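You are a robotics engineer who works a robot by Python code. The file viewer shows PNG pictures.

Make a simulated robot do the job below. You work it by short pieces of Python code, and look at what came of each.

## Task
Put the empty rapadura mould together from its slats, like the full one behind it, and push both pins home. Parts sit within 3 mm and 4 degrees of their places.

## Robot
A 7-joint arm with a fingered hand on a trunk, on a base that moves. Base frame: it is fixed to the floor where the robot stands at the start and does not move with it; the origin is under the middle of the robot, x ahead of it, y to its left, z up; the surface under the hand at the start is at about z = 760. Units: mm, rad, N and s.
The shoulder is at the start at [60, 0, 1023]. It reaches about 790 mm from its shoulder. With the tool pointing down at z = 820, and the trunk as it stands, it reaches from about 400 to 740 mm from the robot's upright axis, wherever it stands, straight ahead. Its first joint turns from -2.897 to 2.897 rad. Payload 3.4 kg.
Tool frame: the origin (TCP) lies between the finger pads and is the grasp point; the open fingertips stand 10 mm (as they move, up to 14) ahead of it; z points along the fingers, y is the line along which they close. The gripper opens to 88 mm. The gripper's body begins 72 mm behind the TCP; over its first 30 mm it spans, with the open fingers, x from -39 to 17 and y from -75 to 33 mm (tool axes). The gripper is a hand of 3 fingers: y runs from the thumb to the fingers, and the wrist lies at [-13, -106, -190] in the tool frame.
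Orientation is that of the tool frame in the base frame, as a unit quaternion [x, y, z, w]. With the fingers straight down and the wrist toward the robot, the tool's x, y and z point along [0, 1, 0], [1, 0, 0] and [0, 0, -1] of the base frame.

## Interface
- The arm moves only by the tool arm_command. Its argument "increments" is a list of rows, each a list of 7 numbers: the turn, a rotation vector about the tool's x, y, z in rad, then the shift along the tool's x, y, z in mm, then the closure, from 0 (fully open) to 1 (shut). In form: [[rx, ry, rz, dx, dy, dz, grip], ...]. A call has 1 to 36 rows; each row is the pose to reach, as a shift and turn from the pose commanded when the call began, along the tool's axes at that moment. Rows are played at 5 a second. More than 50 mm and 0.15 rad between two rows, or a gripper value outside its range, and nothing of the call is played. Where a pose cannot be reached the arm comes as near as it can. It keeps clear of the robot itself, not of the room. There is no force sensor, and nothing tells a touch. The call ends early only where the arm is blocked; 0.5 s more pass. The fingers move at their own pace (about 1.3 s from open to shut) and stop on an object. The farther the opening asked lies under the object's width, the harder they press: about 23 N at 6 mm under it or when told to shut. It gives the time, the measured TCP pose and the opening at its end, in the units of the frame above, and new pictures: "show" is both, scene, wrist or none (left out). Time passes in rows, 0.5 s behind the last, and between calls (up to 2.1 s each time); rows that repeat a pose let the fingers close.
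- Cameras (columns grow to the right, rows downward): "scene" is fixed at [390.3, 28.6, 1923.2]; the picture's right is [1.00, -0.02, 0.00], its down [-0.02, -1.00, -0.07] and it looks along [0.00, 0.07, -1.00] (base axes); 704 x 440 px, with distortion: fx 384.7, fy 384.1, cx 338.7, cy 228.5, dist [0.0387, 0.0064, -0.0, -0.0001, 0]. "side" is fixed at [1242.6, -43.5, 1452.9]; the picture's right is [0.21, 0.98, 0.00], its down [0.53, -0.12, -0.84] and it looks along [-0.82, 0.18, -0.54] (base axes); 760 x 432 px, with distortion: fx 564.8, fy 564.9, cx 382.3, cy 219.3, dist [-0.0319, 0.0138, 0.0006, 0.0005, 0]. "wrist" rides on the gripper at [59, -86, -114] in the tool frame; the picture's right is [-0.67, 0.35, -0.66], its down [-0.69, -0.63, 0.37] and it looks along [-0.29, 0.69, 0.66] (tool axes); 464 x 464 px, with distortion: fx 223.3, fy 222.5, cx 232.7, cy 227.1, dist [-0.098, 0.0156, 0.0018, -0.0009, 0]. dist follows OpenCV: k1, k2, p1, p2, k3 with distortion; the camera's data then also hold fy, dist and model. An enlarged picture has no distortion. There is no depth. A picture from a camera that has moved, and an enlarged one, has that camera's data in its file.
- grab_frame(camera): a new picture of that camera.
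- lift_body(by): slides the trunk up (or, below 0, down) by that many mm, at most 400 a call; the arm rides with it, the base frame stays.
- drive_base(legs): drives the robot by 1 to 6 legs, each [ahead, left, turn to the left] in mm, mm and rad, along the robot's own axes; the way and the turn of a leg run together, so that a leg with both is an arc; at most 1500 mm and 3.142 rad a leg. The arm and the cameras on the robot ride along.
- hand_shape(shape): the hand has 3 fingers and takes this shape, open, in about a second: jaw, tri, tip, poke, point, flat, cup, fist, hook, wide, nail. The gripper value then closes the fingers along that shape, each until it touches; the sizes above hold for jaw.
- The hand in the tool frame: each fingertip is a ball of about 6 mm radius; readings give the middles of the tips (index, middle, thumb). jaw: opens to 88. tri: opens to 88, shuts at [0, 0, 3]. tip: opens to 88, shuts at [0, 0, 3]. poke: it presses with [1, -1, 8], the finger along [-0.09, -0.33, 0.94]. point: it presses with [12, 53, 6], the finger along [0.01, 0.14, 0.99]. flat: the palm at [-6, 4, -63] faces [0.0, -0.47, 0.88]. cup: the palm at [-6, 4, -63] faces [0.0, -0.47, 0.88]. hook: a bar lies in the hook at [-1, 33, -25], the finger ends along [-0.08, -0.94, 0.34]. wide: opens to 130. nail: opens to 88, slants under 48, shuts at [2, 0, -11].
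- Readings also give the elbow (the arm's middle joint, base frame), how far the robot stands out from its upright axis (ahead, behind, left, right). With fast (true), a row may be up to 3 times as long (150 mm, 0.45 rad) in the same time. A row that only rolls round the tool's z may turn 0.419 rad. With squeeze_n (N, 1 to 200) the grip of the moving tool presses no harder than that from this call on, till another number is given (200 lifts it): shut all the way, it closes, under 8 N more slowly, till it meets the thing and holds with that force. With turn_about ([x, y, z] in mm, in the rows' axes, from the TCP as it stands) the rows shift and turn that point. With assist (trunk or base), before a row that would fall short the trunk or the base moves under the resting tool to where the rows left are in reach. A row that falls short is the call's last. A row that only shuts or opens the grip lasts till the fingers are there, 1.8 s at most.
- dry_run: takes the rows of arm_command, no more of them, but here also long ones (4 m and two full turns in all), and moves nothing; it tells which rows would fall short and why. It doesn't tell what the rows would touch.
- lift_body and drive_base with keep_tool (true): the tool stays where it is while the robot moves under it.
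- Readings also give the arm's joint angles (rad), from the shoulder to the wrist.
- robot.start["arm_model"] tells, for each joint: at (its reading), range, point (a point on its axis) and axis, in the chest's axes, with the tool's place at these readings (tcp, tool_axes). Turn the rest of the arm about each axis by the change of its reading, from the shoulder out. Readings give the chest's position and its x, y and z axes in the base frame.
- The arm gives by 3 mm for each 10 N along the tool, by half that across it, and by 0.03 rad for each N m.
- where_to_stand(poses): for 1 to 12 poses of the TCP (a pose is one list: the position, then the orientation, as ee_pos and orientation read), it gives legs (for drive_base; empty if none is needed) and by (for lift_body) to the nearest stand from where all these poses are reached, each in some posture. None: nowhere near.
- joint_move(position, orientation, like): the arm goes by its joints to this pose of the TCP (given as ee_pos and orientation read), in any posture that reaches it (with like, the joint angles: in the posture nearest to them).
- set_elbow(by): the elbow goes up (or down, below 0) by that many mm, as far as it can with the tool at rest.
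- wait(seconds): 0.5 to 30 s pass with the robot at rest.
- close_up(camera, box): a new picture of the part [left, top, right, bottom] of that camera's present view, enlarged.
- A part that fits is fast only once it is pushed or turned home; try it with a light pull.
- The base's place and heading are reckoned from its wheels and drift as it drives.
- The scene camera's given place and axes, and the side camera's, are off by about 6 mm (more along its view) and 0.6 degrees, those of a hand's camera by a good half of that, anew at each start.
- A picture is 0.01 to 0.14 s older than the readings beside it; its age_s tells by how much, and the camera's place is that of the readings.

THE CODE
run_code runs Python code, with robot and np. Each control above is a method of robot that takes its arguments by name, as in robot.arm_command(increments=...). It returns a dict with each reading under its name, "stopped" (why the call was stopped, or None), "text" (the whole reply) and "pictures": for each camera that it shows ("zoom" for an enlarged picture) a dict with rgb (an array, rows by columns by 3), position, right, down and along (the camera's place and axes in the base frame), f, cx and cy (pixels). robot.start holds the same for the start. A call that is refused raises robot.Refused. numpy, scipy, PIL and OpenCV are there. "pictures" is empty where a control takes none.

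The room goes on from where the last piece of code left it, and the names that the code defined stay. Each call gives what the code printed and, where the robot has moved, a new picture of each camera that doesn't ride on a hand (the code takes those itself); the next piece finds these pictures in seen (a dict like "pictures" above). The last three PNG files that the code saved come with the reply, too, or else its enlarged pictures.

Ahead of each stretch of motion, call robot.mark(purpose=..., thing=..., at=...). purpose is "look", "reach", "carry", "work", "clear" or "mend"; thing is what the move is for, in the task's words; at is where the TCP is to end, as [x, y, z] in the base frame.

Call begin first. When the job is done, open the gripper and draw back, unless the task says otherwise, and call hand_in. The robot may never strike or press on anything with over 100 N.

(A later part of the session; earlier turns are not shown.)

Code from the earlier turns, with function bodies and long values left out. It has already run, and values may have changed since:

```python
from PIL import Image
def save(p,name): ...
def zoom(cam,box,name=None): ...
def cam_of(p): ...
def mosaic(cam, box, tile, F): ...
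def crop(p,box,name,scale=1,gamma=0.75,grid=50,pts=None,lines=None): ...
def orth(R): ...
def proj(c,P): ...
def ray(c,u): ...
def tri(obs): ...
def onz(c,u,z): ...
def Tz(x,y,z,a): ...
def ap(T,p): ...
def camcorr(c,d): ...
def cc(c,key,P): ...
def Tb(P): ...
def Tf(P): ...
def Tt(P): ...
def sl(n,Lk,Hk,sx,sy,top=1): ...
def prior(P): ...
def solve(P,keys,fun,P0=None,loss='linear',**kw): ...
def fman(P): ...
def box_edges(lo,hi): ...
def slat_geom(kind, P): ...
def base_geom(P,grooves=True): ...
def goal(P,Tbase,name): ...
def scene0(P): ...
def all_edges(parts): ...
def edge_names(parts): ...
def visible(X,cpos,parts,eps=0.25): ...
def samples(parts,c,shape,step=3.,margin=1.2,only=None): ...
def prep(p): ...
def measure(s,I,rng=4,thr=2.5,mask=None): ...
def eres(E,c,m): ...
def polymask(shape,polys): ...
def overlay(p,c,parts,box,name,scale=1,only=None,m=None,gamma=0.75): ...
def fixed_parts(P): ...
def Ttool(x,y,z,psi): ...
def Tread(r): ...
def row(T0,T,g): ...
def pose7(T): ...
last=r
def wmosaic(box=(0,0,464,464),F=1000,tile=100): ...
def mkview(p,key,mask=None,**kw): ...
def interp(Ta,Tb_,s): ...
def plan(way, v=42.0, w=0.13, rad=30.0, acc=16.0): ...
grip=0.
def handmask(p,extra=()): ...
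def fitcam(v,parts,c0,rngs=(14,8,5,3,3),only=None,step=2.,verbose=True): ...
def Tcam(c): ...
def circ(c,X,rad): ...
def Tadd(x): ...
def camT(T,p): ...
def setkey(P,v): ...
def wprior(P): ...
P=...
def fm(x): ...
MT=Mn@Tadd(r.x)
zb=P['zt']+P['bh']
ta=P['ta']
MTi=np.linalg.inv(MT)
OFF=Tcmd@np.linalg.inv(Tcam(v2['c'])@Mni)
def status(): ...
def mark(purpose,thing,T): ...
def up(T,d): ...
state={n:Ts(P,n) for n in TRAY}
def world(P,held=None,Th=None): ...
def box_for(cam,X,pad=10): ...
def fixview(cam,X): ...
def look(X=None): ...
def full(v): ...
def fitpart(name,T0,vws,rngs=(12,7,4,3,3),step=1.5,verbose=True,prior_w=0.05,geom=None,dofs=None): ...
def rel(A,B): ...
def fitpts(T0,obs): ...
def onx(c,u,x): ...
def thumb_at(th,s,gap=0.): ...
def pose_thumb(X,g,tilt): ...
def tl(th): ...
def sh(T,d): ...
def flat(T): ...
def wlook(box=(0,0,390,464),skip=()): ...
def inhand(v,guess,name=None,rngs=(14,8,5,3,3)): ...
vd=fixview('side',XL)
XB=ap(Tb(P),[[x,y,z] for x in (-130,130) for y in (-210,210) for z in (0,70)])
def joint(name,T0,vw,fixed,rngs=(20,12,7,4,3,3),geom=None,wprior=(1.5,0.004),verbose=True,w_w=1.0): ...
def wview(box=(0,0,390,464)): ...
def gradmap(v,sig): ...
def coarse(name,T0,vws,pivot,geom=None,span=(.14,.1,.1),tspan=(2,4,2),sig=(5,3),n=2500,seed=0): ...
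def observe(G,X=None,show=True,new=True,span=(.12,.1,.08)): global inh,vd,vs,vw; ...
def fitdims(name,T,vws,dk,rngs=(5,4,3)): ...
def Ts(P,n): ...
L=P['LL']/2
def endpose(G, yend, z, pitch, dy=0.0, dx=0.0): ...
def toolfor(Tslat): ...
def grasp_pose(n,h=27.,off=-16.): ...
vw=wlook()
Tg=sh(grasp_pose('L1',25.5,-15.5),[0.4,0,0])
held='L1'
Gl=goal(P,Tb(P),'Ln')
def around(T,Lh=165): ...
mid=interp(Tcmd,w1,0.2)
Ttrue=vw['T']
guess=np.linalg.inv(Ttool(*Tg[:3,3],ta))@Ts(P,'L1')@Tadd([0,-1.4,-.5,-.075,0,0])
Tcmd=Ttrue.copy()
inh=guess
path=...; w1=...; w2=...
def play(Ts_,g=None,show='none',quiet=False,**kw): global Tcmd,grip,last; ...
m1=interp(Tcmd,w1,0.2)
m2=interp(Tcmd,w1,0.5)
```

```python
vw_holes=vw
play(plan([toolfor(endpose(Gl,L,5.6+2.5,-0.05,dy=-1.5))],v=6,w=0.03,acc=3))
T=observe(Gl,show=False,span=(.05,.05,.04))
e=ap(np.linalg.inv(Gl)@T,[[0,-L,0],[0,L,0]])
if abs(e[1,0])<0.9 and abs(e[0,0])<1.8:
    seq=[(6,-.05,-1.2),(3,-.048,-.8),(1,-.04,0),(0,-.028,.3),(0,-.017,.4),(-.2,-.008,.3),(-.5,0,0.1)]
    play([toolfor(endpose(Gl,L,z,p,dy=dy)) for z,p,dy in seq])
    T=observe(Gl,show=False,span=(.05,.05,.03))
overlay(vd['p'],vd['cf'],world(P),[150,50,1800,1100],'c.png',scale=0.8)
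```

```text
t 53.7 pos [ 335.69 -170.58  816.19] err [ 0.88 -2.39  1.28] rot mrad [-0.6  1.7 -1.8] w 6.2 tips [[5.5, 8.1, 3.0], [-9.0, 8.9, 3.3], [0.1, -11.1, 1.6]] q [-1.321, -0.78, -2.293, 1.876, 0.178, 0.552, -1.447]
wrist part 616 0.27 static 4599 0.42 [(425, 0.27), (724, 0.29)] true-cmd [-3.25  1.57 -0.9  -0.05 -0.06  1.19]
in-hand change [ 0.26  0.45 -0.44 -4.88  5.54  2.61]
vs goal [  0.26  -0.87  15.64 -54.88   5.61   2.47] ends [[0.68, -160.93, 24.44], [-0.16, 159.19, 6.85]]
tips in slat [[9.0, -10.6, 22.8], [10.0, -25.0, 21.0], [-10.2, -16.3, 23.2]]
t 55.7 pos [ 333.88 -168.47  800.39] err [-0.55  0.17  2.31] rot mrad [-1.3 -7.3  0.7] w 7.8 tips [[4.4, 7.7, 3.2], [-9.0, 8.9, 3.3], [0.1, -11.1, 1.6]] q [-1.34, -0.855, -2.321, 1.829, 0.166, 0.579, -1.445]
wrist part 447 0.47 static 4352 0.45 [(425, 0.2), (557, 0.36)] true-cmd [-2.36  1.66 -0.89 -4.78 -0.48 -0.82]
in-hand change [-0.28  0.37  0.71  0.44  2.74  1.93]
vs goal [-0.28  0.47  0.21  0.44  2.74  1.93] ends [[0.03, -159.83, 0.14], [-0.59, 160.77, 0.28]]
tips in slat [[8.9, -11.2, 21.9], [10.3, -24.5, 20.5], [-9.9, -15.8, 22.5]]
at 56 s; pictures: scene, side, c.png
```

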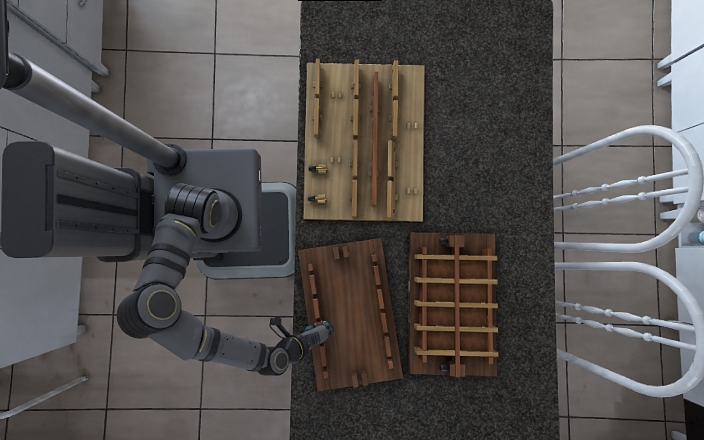

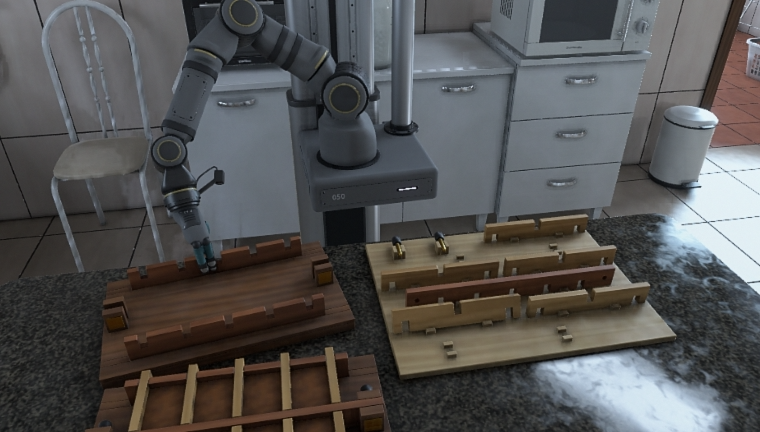

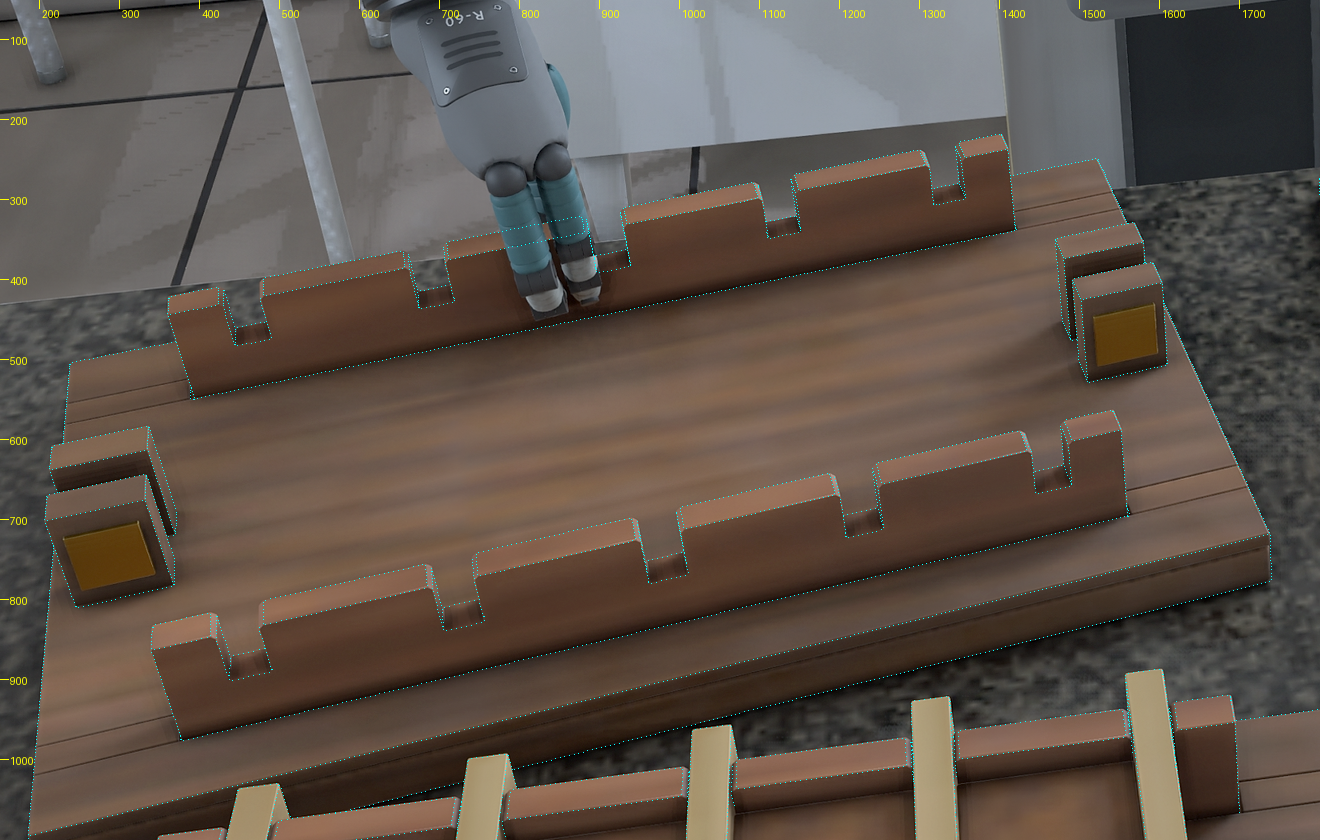

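```python
state[held]=T; held=None
XT=np.array([[x,y,z] for x in (320,600) for y in (120,620) for z in (760,820)])
vs=fixview('scene',XT); vd=fixview('side',XT)
state['C4']=Ts(P,'C4')
for n in ('C1','C2','C3','C4','C5','B'):
    T_=fitpart(n,state[n],[vs,vd],rngs=(7,4,3),verbose=False); print(n,rel(Ts(P,n),T_)); state[n]=T_
def goalC(k): return Tb(P)@Tz(0,k*P['p'],P['zc'],-np.pi/2)
Tg=grasp_pose('C2',30,-16); inh=np.linalg.inv(Tg)@flat(state['C2'])
Tput=toolfor(goalC(2))
def bow(A,B,xmin=440,ymid=140):
    # way point where the straight line would pass too near the shoulder
    if (A[1,3]-ymid)*(B[1,3]-ymid)>0: return []
    s=(ymid-A[1,3])/(B[1,3]-A[1,3]); M=interp(A,B,s)
    if M[0,3]>=xmin: return []
    M[0,3]=xmin; return [M]
a,b=up(Tcmd,65),up(Tg,55)
way=[a]+bow(a,b,450)+[b,Tg,up(Tg,70)]+bow(up(Tg,70),up(Tput,75),450)+[up(Tput,75),Tput]
print(robot.dry_run(increments=[row(Tcmd,T_,1) for T_ in way])['text'])
```

```text
C1 [ 0.   -0.11 -0.08  0.36 -1.27 -0.06]
C2 [-0.3   0.06 -0.08  0.69  7.72  0.29]
C3 [-0.17 -0.03  0.04 -0.35  4.45  0.8 ]
C4 [   2.04   -0.52    0.48    0.46 -143.06    0.43]
C5 [ 0.39 -0.09 -0.11 -1.38 -5.63 -2.4 ]
B [ 0.13  0.01 -0.09 -0.17 -3.23  0.11]
every row is in reach
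fingertips at the last pose, as now bent (base frame): [[401.0, -29.0, 811.0], [388.0, -32.0, 811.0], [394.0, -11.0, 812.0]]
at 56 s; pictures: scene, side, 987_zoom.png, 988_zoom.png, 989_zoom.png
```

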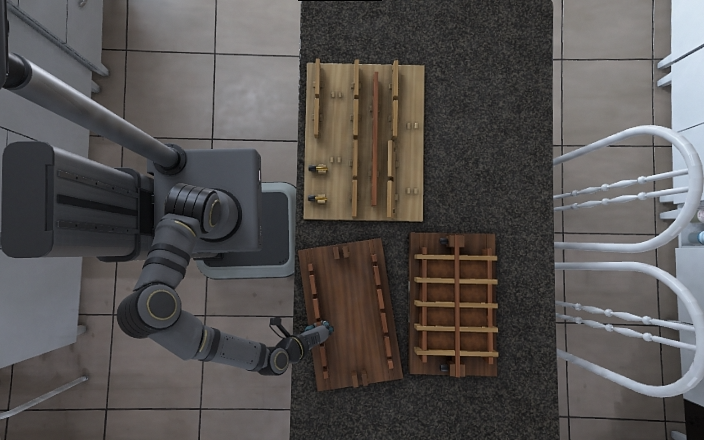

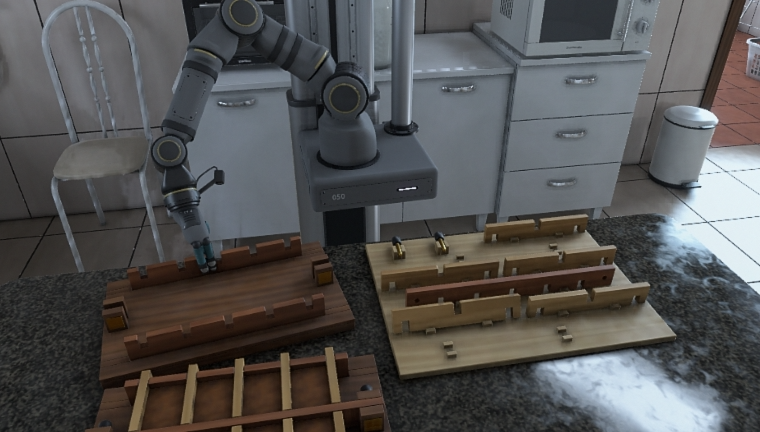

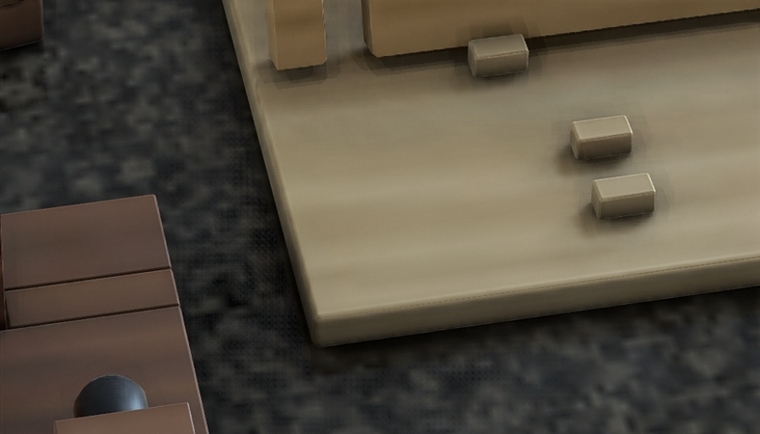

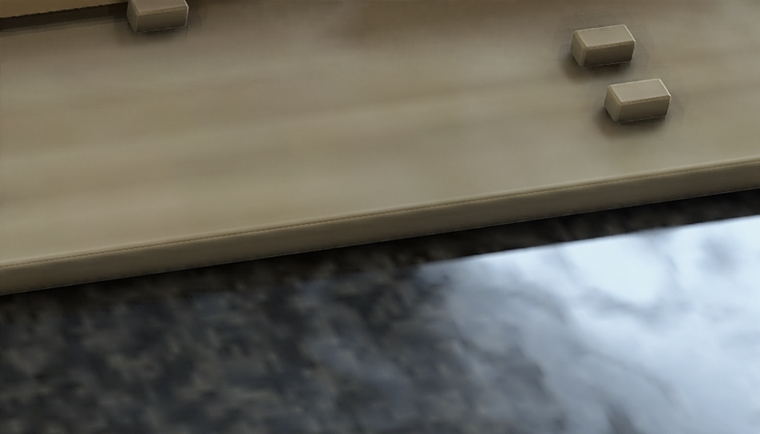

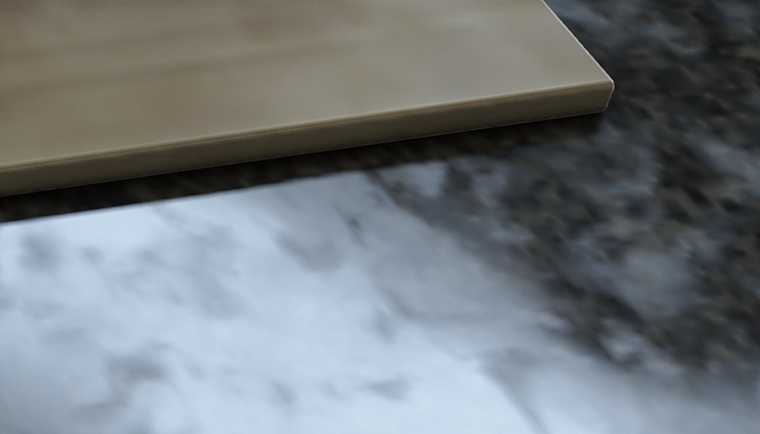

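```python
def tiny():
    Image.new('RGB',(8,8)).save('t.png')
def release_and_reach(n,thing,Tg,gopen=0.6,lift=65,hover=30,gleave=None,what='slat'):
    global held,vw,Tcmd
    mark('clear',what,up(Tcmd,lift))
    play([Tcmd],g=gleave or gopen,quiet=True); held=None
    mark('reach',thing,Tg)
    a,b=up(Tcmd,lift),up(Tg,60); a[2,3]=max(a[2,3],862); b[2,3]=862
    path=plan([a]+bow(a,b,455)+[b,up(Tg,hover)],v=44,rad=32,acc=12)
    gs=np.full(len(path),gopen); 
    if gleave: gs[:4]=gleave
    play(path,g=gs)
    vw=wlook(skip=['C4'])
    Tcmd=vw['T'].copy()
    print('tips in slat',ap(np.linalg.inv(state[n])@vw['T'],last['fingertips']).round(1).tolist())
release_and_reach('C2','cross slat',Tg,what='long slat')
overlay(vw['p'],vw['cf'],world(P),[0,0,2000,2400],'a.png',scale=0.45)
```

```text
t 62.4 pos [446.75 236.68 828.17] err [-0.7  -0.09  0.08] rot mrad [-2.2 -1.9 -1.3] w 34.3 tips [[4.8, 23.5, 3.6], [-9.2, 23.9, 3.2], [-0.8, -23.5, 1.5]] q [-2.608, -0.375, -2.3, 2.323, -1.829, 0.422, 1.929]
n 1745 med 0.56 dpos(cam) [1.31 0.68 0.55] dpos(world) [ 0.35 -1.51  0.25]
true-cmd [ 0.08 -0.01  0.09 -3.04 -0.3  -0.45]
tips in slat [[23.1, -11.1, 56.6], [23.5, -25.1, 57.1], [-24.0, -16.7, 58.2]]
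at 62 s; pictures: scene, side, a.png
```

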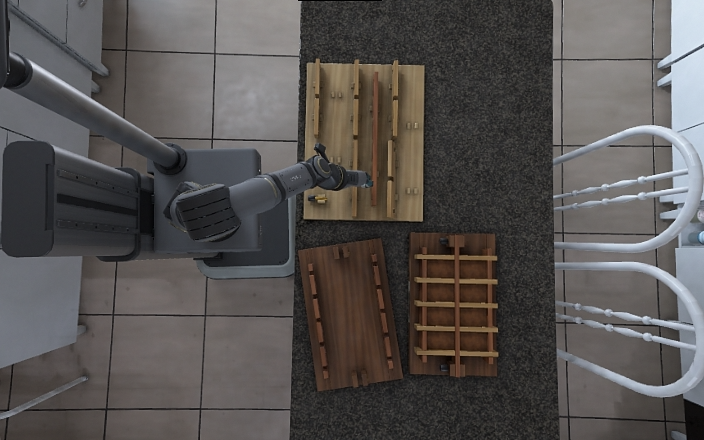

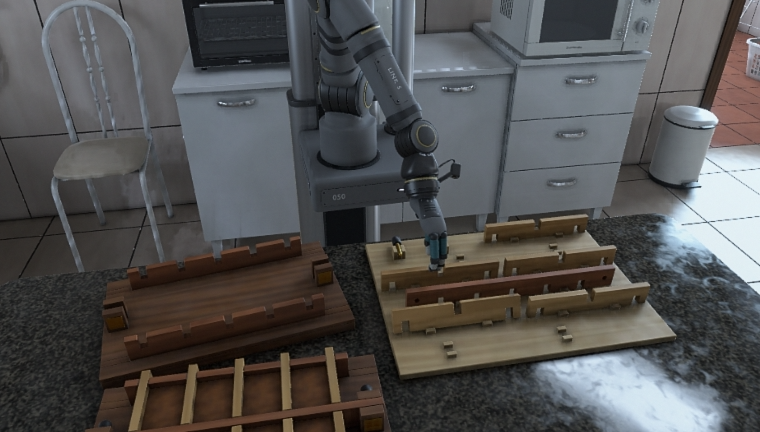

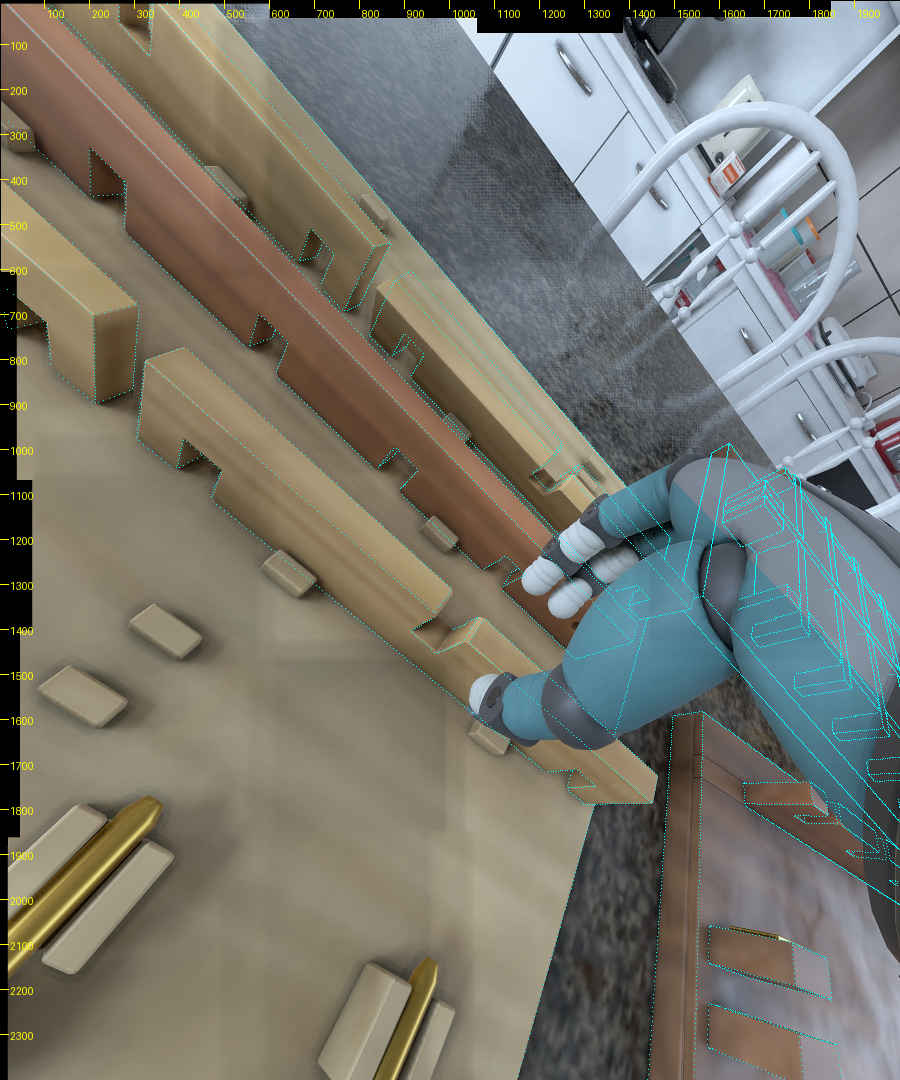

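```python
state['C4']=Ts(P,'C4')@Tadd([2.37,0.17,2.7,0,-.477,0])
def pick(n,Tg,sq=11,lift=72,thing='cross slat',Gn=None,check=True):
    global held,inh
    play(plan([up(Tg,20),Tg],v=16,acc=8,rad=8),quiet=True)
    play([Tg],g=1.0,squeeze_n=sq)
    held=n; inh=np.linalg.inv(Tcmd)@state[n]
    mark('carry',thing,toolfor(Gn))
    play(plan([up(Tg,lift)],v=22,acc=7))
    if last['grip_width']<4: raise RuntimeError('lost it')
    return observe(up(flat(state[n]),lift),X=around(Tcmd@inh,{'C':120,'B':205}[n[0]]),show=False)
Gc=goalC(2)
T=pick('C2',sh(Tg,[0.3,0,0]),Gn=Gc)
def carry(Gc,z=54,pitch=0.0):
    w2=toolfor(up(Gc@Tadd([0,0,0,pitch,0,0]),z)); w1=up(w2,14)
    a=Tcmd
    path=plan(bow(a,w1,455)+[w1,w2],v=40,w=0.12,rad=45,acc=9); print('rows',len(path))
    play(path)
carry(Gc)
T=observe(Gc,show=False)
overlay(vw['p'],vw['cf'],world(P),[0,0,2100,2400],'a.png',scale=0.45)
overlay(vs['p'],vs['cf'],world(P),[50,30,800,1050],'b.png',scale=0.9)
overlay(vd['p'],vd['cf'],world(P),[700,0,1900,900],'c.png',scale=1)
```

```text
t 65.6 pos [448.23 238.29 799.37] err [0.48 1.53 1.28] rot mrad [-2.2 -1.9 -1.3] w 6.4 tips [[3.8, 8.5, 3.3], [-10.2, 8.9, 3.9], [0.0, -11.5, 2.4]] q [-2.519, -0.585, -2.211, 2.314, -2.032, 0.581, 2.009]
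t 67.2 pos [448.29 236.95 870.97] err [0.54 0.18 0.88] rot mrad [-3.6 -3.2 -1.3] w 6.4 tips [[3.8, 8.5, 3.3], [-10.2, 7.8, 3.1], [0.0, -11.5, 2.4]] q [-2.272, -0.321, -1.941, 2.307, -1.501, 0.452, 1.588]
wrist part 337 0.42 static 2139 0.46 [(149, 0.58), (561, 0.34)] true-cmd [ 0.07  0.67  0.04 -3.7  -1.6  -1.05]
in-hand change [ -0.13  -1.59  -0.33 -43.4   -4.82 -23.21]
vs goal [ -0.13  -1.59  -0.4  -42.8    2.9  -23.04] ends [[-2.73, -114.65, 4.44], [2.47, 111.47, -5.25]]
tips in slat [[9.8, -11.4, 26.6], [9.4, -25.5, 26.3], [-10.1, -15.8, 27.2]]
rows 16
t 71.0 pos [392.37 -12.33 864.55] err [-0.49  0.95  0.55] rot mrad [-1.2  1.7  2. ] w 5.7 tips [[3.8, 8.5, 3.3], [-9.8, 8.9, 3.6], [-0.2, -10.7, 2.5]] q [-2.021, -0.304, -2.173, 2.269, -1.265, 0.89, 2.182]
wrist part 450 0.65 static 3585 0.43 [(141, 0.92), (447, 0.39)] true-cmd [ 1.04  2.28 -0.23 -1.27  0.28 -4.38]
in-hand change [  0.55   0.3    0.12 -11.68  11.71  39.39]
vs goal [  0.55   0.3   54.12 -11.68  11.71  39.39] ends [[5.02, -112.8, 55.42], [-3.91, 113.39, 52.82]]
tips in slat [[10.0, -11.4, 26.8], [10.3, -25.0, 25.8], [-9.2, -15.2, 27.1]]
at 71 s; pictures: scene, side, a.png, b.png, c.png
```

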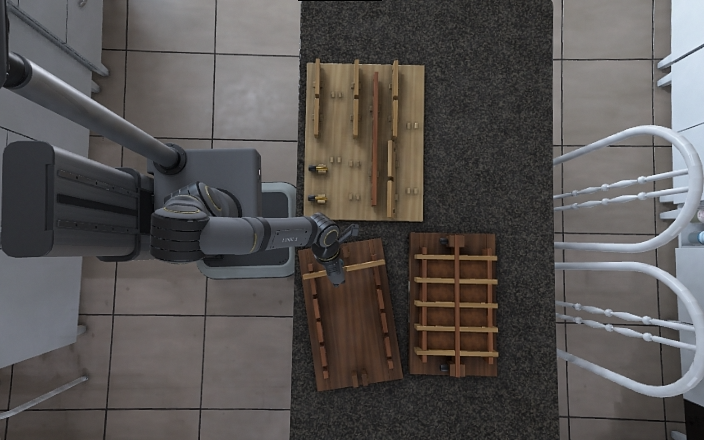

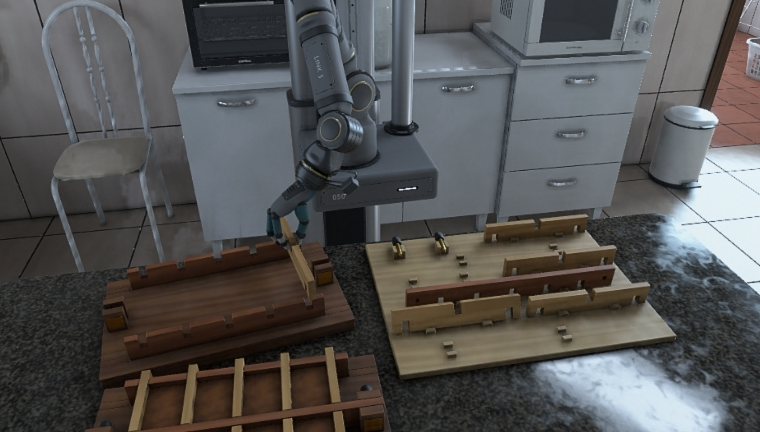

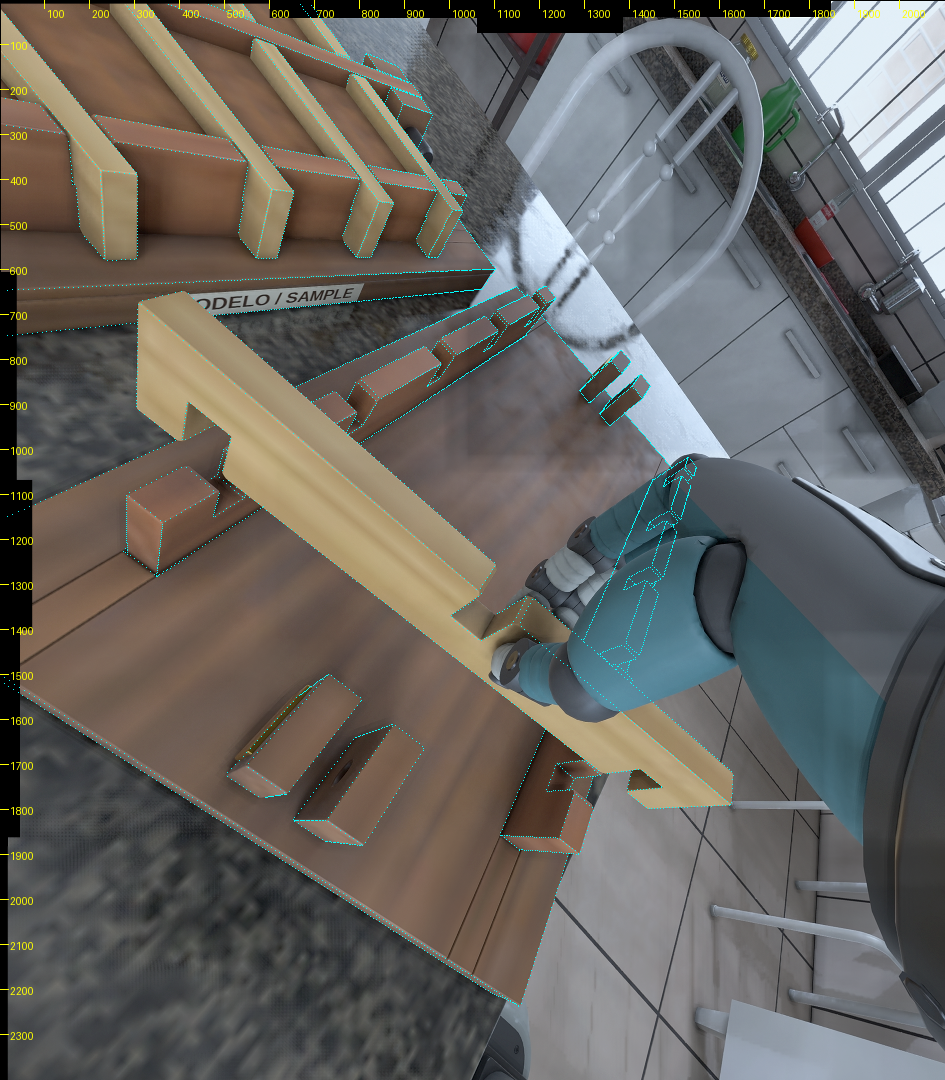

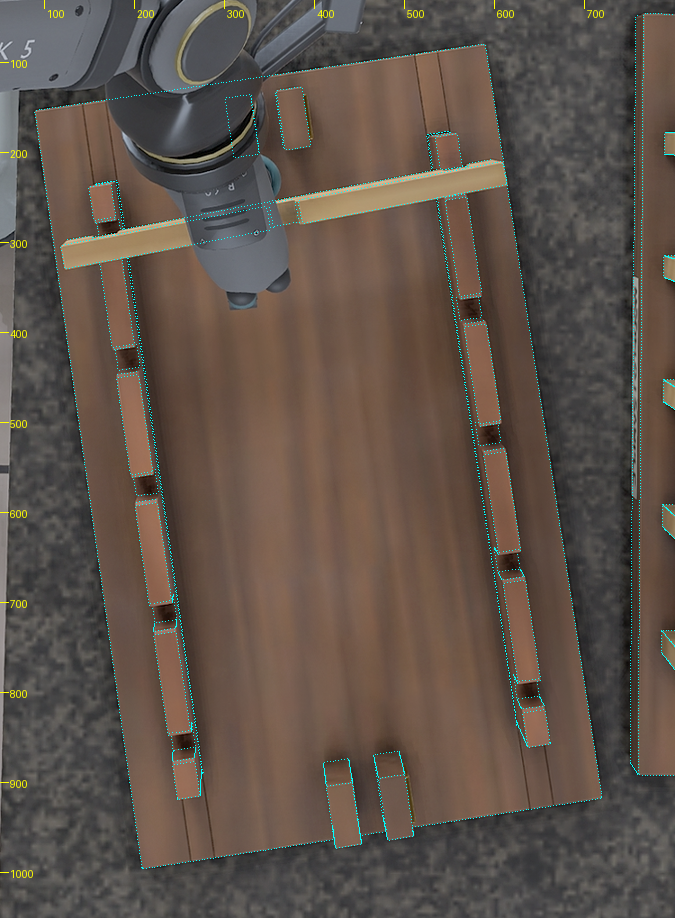

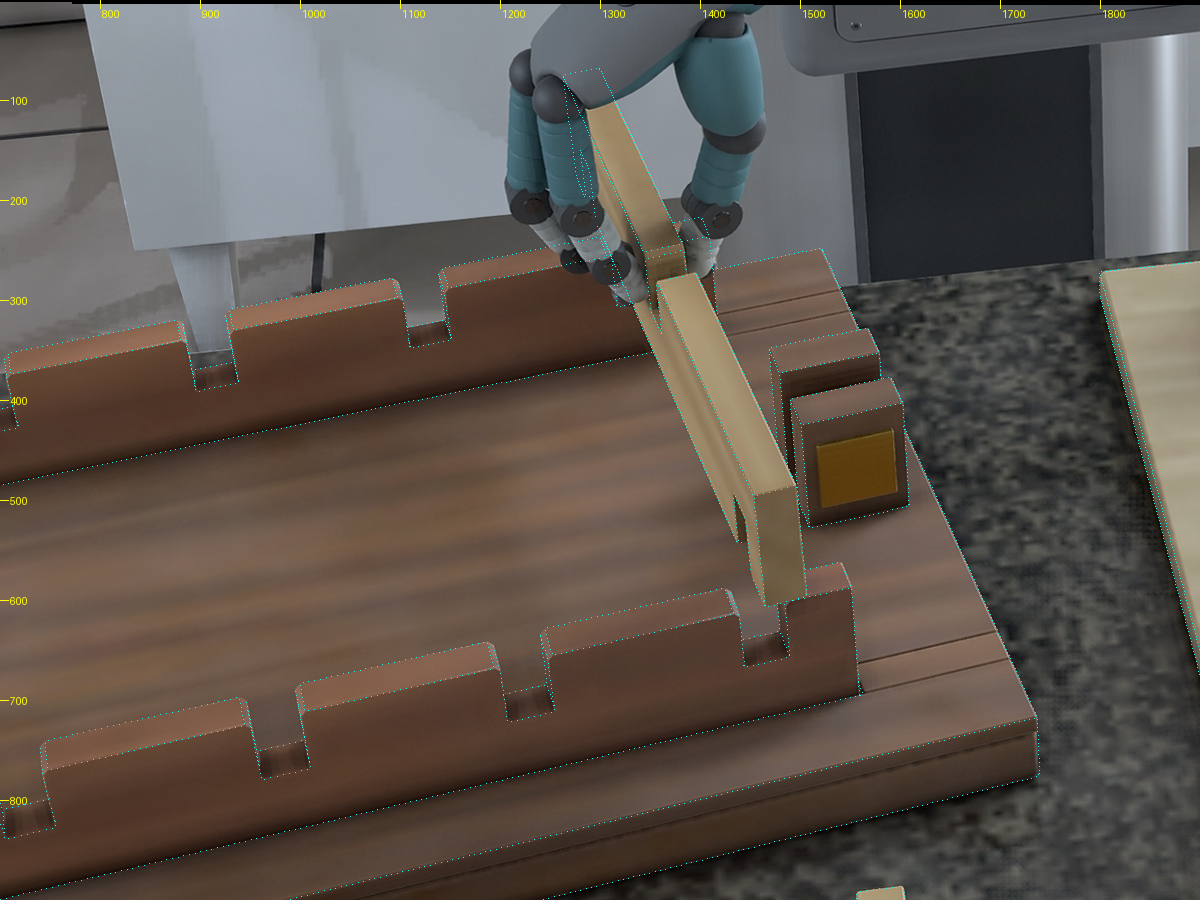

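```python
Tt_=vw['T']; cDt=dict(vd['cf'],pos=ap(np.linalg.inv(Tt_),vd['cf']['pos']),R=vd['cf']['R']@Tt_[:3,:3])
for nm,u,x in (('thumb IP',(1420,218),8.5),('mid DIP',(1275,260),-3),('idx DIP',(1313,266),11.5),('mid PIP',(1230,207),-4),('idx PIP',(1283,218),13)): print(nm,onx(cDt,u,x))
for n in ('L1','L2'):
    T_=fitpart(n,state[n],[vw,vs,vd],rngs=(4,3),verbose=False); state[n]=T_; print(n,rel(goal(P,Tb(P),'Ln' if n=='L1' else 'Lf'),T_))
def goalC(k):
    a=ap(state['L1'],[0,k*P['p'],35]); b=ap(state['L2'],[0,k*P['p'],35]); m=(a+b)/2
    return Tz(m[0],m[1],zb+P['zc'],np.arctan2(b[1]-a[1],b[0]-a[0])-np.pi/2)
print(rel(Gc,goalC(2))); Gc=goalC(2)
play(plan([toolfor(up(Gc,43))],v=6,w=0.025,acc=3))
T=observe(Gc,show=False,span=(.05,.05,.05)); tiny()
```

```text
thumb IP [  8.5  -19.33 -16.11]
mid DIP [-3.   23.09 -4.78]
idx DIP [11.5  14.39 -9.16]
mid PIP [ -4.    34.07 -25.39]
idx PIP [ 13.    21.63 -28.43]
L1 [-0.4   0.45  0.12 -0.19  8.05  2.03]
L2 [ 0.07 -0.32  0.1  -0.06 -2.62 -1.68]
[-0.07 -0.09  0.    0.    0.   -4.19]
t 71.9 pos [392.36 -11.73 854.65] err [ 0.42 -0.02  1.96] rot mrad [2.9 0.1 1.4] w 5.7 tips [[3.8, 8.5, 3.3], [-9.8, 8.9, 3.6], [-0.2, -10.7, 2.5]] q [-2.065, -0.354, -2.199, 2.272, -1.321, 0.93, 2.292]
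wrist part 438 0.46 static 3472 0.43 [(139, 0.99), (452, 0.47)] true-cmd [ 1.31  2.33 -0.37  0.1   2.77 -2.84]
in-hand change [ 0.01  0.25  0.18  1.98 -1.79  0.22]
vs goal [ 0.01  0.25 43.18  1.98 -1.79  0.22] ends [[0.04, -112.94, 42.95], [-0.01, 113.45, 43.4]]
tips in slat [[10.1, -11.4, 26.8], [10.4, -25.0, 25.8], [-9.1, -15.2, 27.1]]
at 72 s; pictures: scene, side, t.png
```

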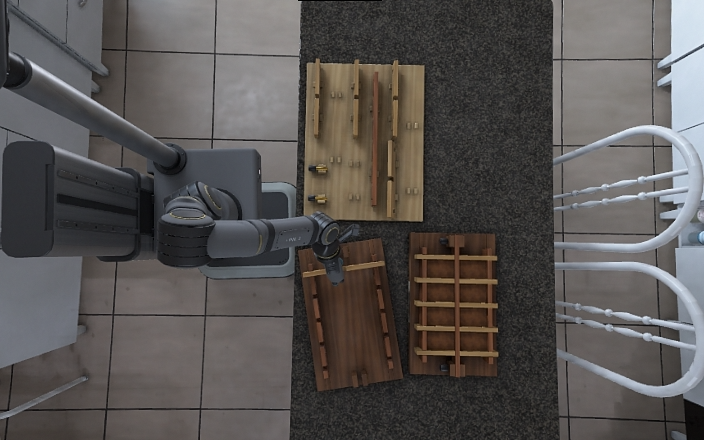

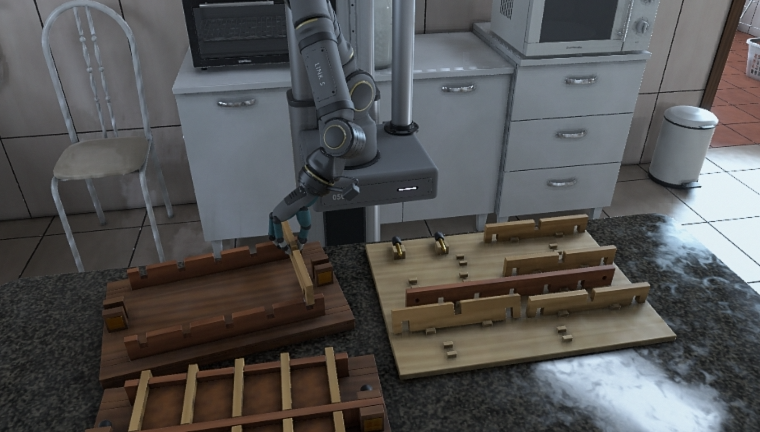

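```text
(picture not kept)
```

```python
def lower(Gc,zs_=(39,33,27,22,17,11,5,1,-0.8)):
    play([toolfor(up(Gc,z)) for z in zs_])
lower(Gc)
T=observe(Gc,show=False,span=(.05,.05,.03))
overlay(vw['p'],vw['cf'],world(P),[0,0,2100,2400],'a.png',scale=0.45)
overlay(vd['p'],vd['cf'],world(P),[700,0,1900,900],'c.png',scale=1)
```

```text
t 74.3 pos [392.32 -12.   810.75] err [ 0.57 -0.22  2.01] rot mrad [ 1.5 -4.   1.7] w 6.1 tips [[4.9, 8.6, 2.4], [-10.0, 8.8, 3.0], [-0.2, -10.7, 2.5]] q [-2.065, -0.581, -2.201, 2.271, -1.562, 1.028, 2.466]
wrist part 225 0.67 static 2450 0.75 [(260, 1.88), (322, 0.29)] true-cmd [ 1.63  0.45 -1.12 -2.71  5.6  -1.92]
in-hand change [  0.63  -0.33  -1.41  -1.38 -23.11  -0.48]
vs goal [  0.63  -0.33  -2.21  -1.38 -23.11  -0.48] ends [[0.57, -113.52, -2.05], [0.68, 112.86, -2.36]]
tips in slat [[8.4, -9.7, 29.8], [8.4, -24.6, 28.3], [-10.9, -14.6, 29.5]]
at 74 s; pictures: scene, side, a.png, c.png
```

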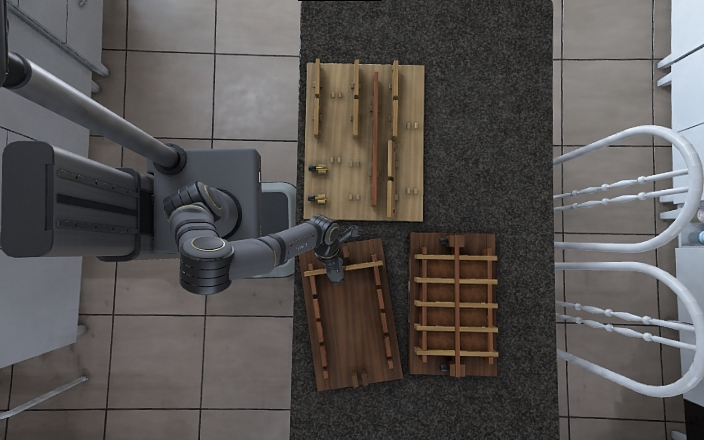

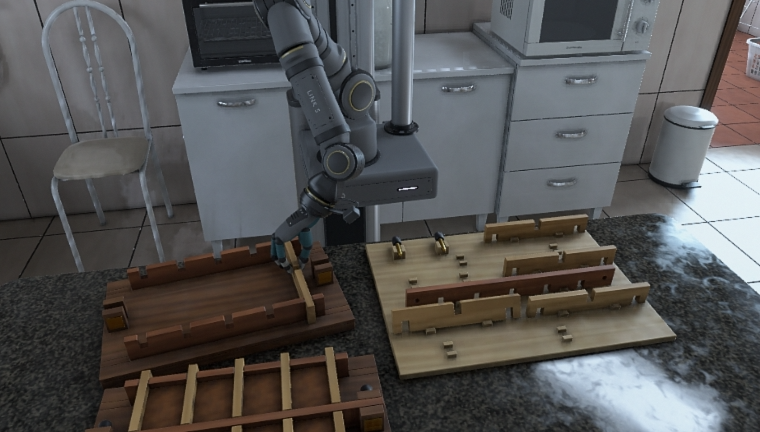

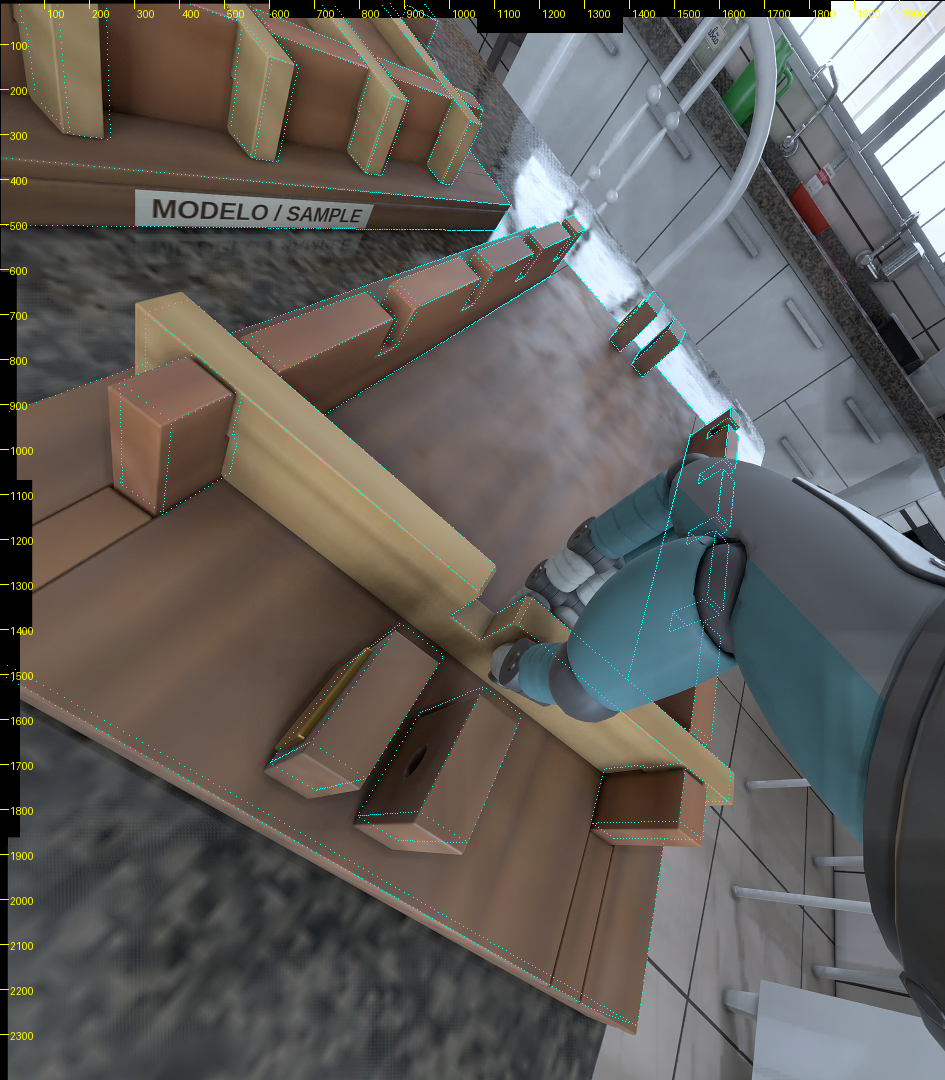

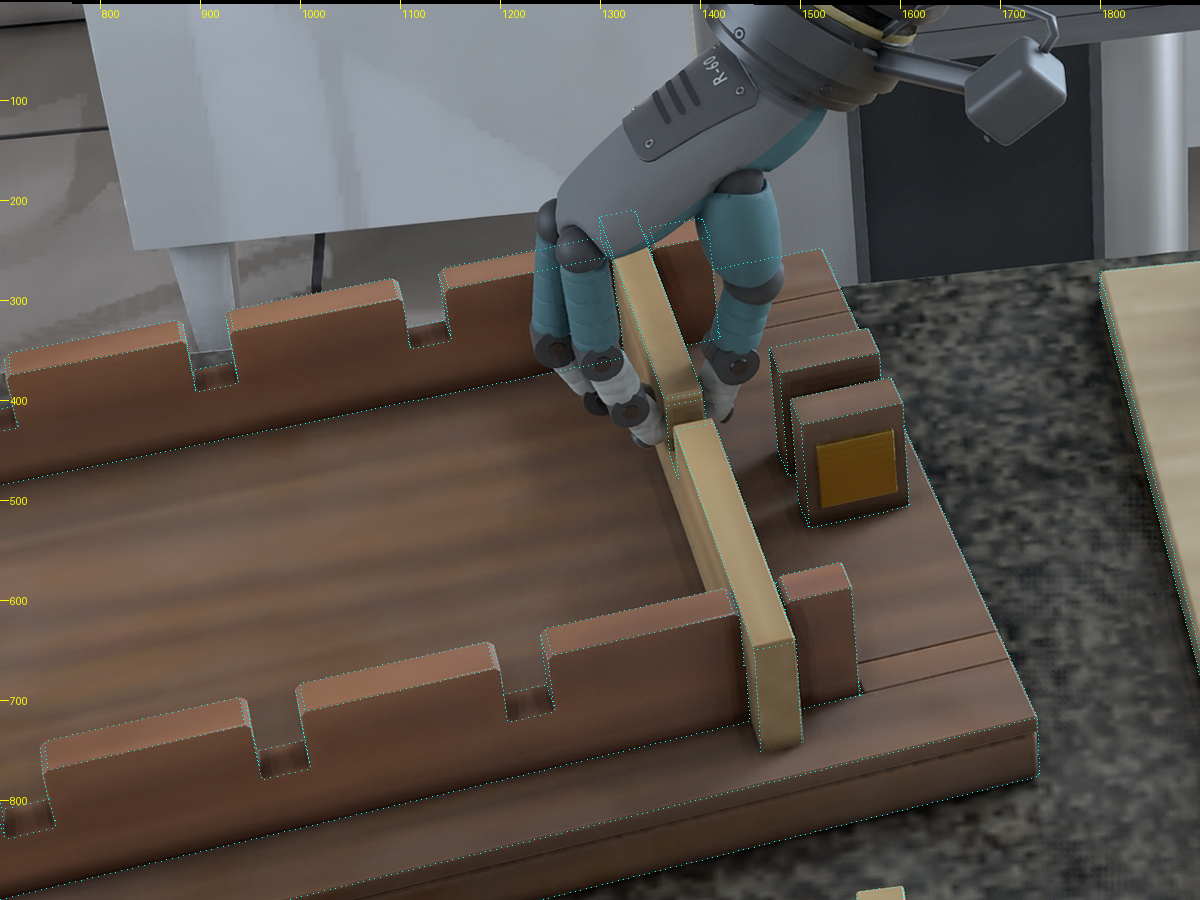

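```python
dTrue=np.eye(4)
def bestcam(v,parts,only,starts):
    best=None
    for c0 in starts:
        for rngs in ((26,16,9,5,3),(10,6,3)):
            try: c,m=fitcam(v,parts,c0,rngs=rngs,only=only,verbose=False,step=2.5)
            except Exception: continue
            e=np.abs(eres(all_edges(parts),c,m)); s=(np.exp(-e**2/2)/np.sqrt(m['mm'])).sum()
            if best is None or s>best[0]: best=(s,c)
    return best[1]
def locate(v,parts,skip):
    only=[q[0] for q in parts if q[0] not in skip]
    return bestcam(v,parts,only,[v['c0'],camT(Tcmd@dTrue@MT,v['p'])])
def observe(G,X=None,show=False,new=True,span=(.12,.1,.08)):
    global vw,vs,vd,inh,dTrue
    X=XB if X is None else X
    if new: vw=wview(); vs=fixview('scene',X); vd=fixview('side',X)
    T=Tcmd@inh
    vw['cf']=locate(vw,world(P,held,T),[held])
    T=coarse(held,T,[vw,vs,vd],np.linalg.inv(inh)[:3,3],span=span)
    c0=vw['c0']; vw['c0']=vw['cf']
    T=joint(held,T,vw,[vs,vd],rngs=(7,4,3,3)); state[held]=T; vw['c0']=c0
    dTrue=np.linalg.inv(Tcmd)@vw['T']
    h=np.linalg.inv(Tcmd)@T; print('in-hand change',rel(inh,h)); inh=h
    Lh={'L':P['LL'],'C':P['CL'],'B':P['BL']}[held[0]]/2
    print('vs goal',rel(G,T),'ends',ap(np.linalg.inv(G)@T,[[0,-Lh,0],[0,Lh,0]]).round(2).tolist())
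    print('tips in slat',ap(np.linalg.inv(T)@vw['T'],last['fingertips']).round(1).tolist())
    return T
def wlook(box=(0,0,390,464),skip=()):
    global dTrue
    v=wview(box); v['cf']=locate(v,world(P),skip); v['T']=Tcam(v['cf'])@MTi; dTrue=np.linalg.inv(Tcmd)@v['T']
    print('true-cmd',rel(Tcmd,v['T'])); return v
dTrue=Tadd([1.3,2.3,-.4,0,0,0]); inh=np.linalg.inv(Tcmd)@Gc
T=observe(Gc,new=False,span=(.03,.03,.02))
overlay(vw['p'],vw['cf'],world(P),[0,0,2100,2400],'a.png',scale=0.45)
for n,k in (('C4',1),('C3',1),('C1',1),('C5',1)):
    Tg=grasp_pose(n,30,-16); h_=np.linalg.inv(Tg)@flat(state[n]); Tput=goalC(k)@np.linalg.inv(h_)
    a,b=up(Tcmd,55),up(Tg,64)
    way=[a]+bow(a,b,455)+[b,Tg,up(Tg,70)]+bow(up(Tg,70),up(Tput,68),455)+[up(Tput,68),Tput]
    print(n,len(way),robot.dry_run(increments=[row(Tcmd,T_,1) for T_ in way])['text'].split('\n')[0])
```

```text
wrist part 361 0.44 static 3093 0.47 [(142, 0.99), (395, 0.19)] true-cmd [ 1.68  2.86 -1.02 -1.08  5.35 -2.56]
in-hand change [ 0.48  0.47  0.06 -1.49 -6.58  0.22]
vs goal [ 0.48  0.47  0.06 -1.49 -6.58  0.22] ends [[0.5, -112.72, 0.23], [0.46, 113.67, -0.11]]
tips in slat [[10.5, -10.5, 27.5], [10.5, -25.4, 26.0], [-8.9, -15.3, 27.0]]
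C4 6 every row is in reach
C3 8 would fall short: row 3, 4, 5, 6 (row 3: joint 1 at its end (1 is at the shoulder); short by 68.0 mm and 0.192 rad; another posture of the arm reaches the last pose; with assist the robot looks for a place from which the rows are in reach)
C1 8 would fall short: row 3, 4, 5, 6 (row 3: joint 1 at its end (1 is at the shoulder); short by 81.0 mm and 0.227 rad; another posture of the arm reaches the last pose; with assist the robot looks for a place from which the rows are in reach)
C5 7 would fall short: row 3, 4, 5, 6 (row 3: joint 1, 2 at its end (1 is at the shoulder); short by 98.0 mm and 0.262 rad; another posture of the arm reaches the last pose; with assist the robot looks for a place from which the rows are in reach)
at 74 s; pictures: scene, side, a.png
```

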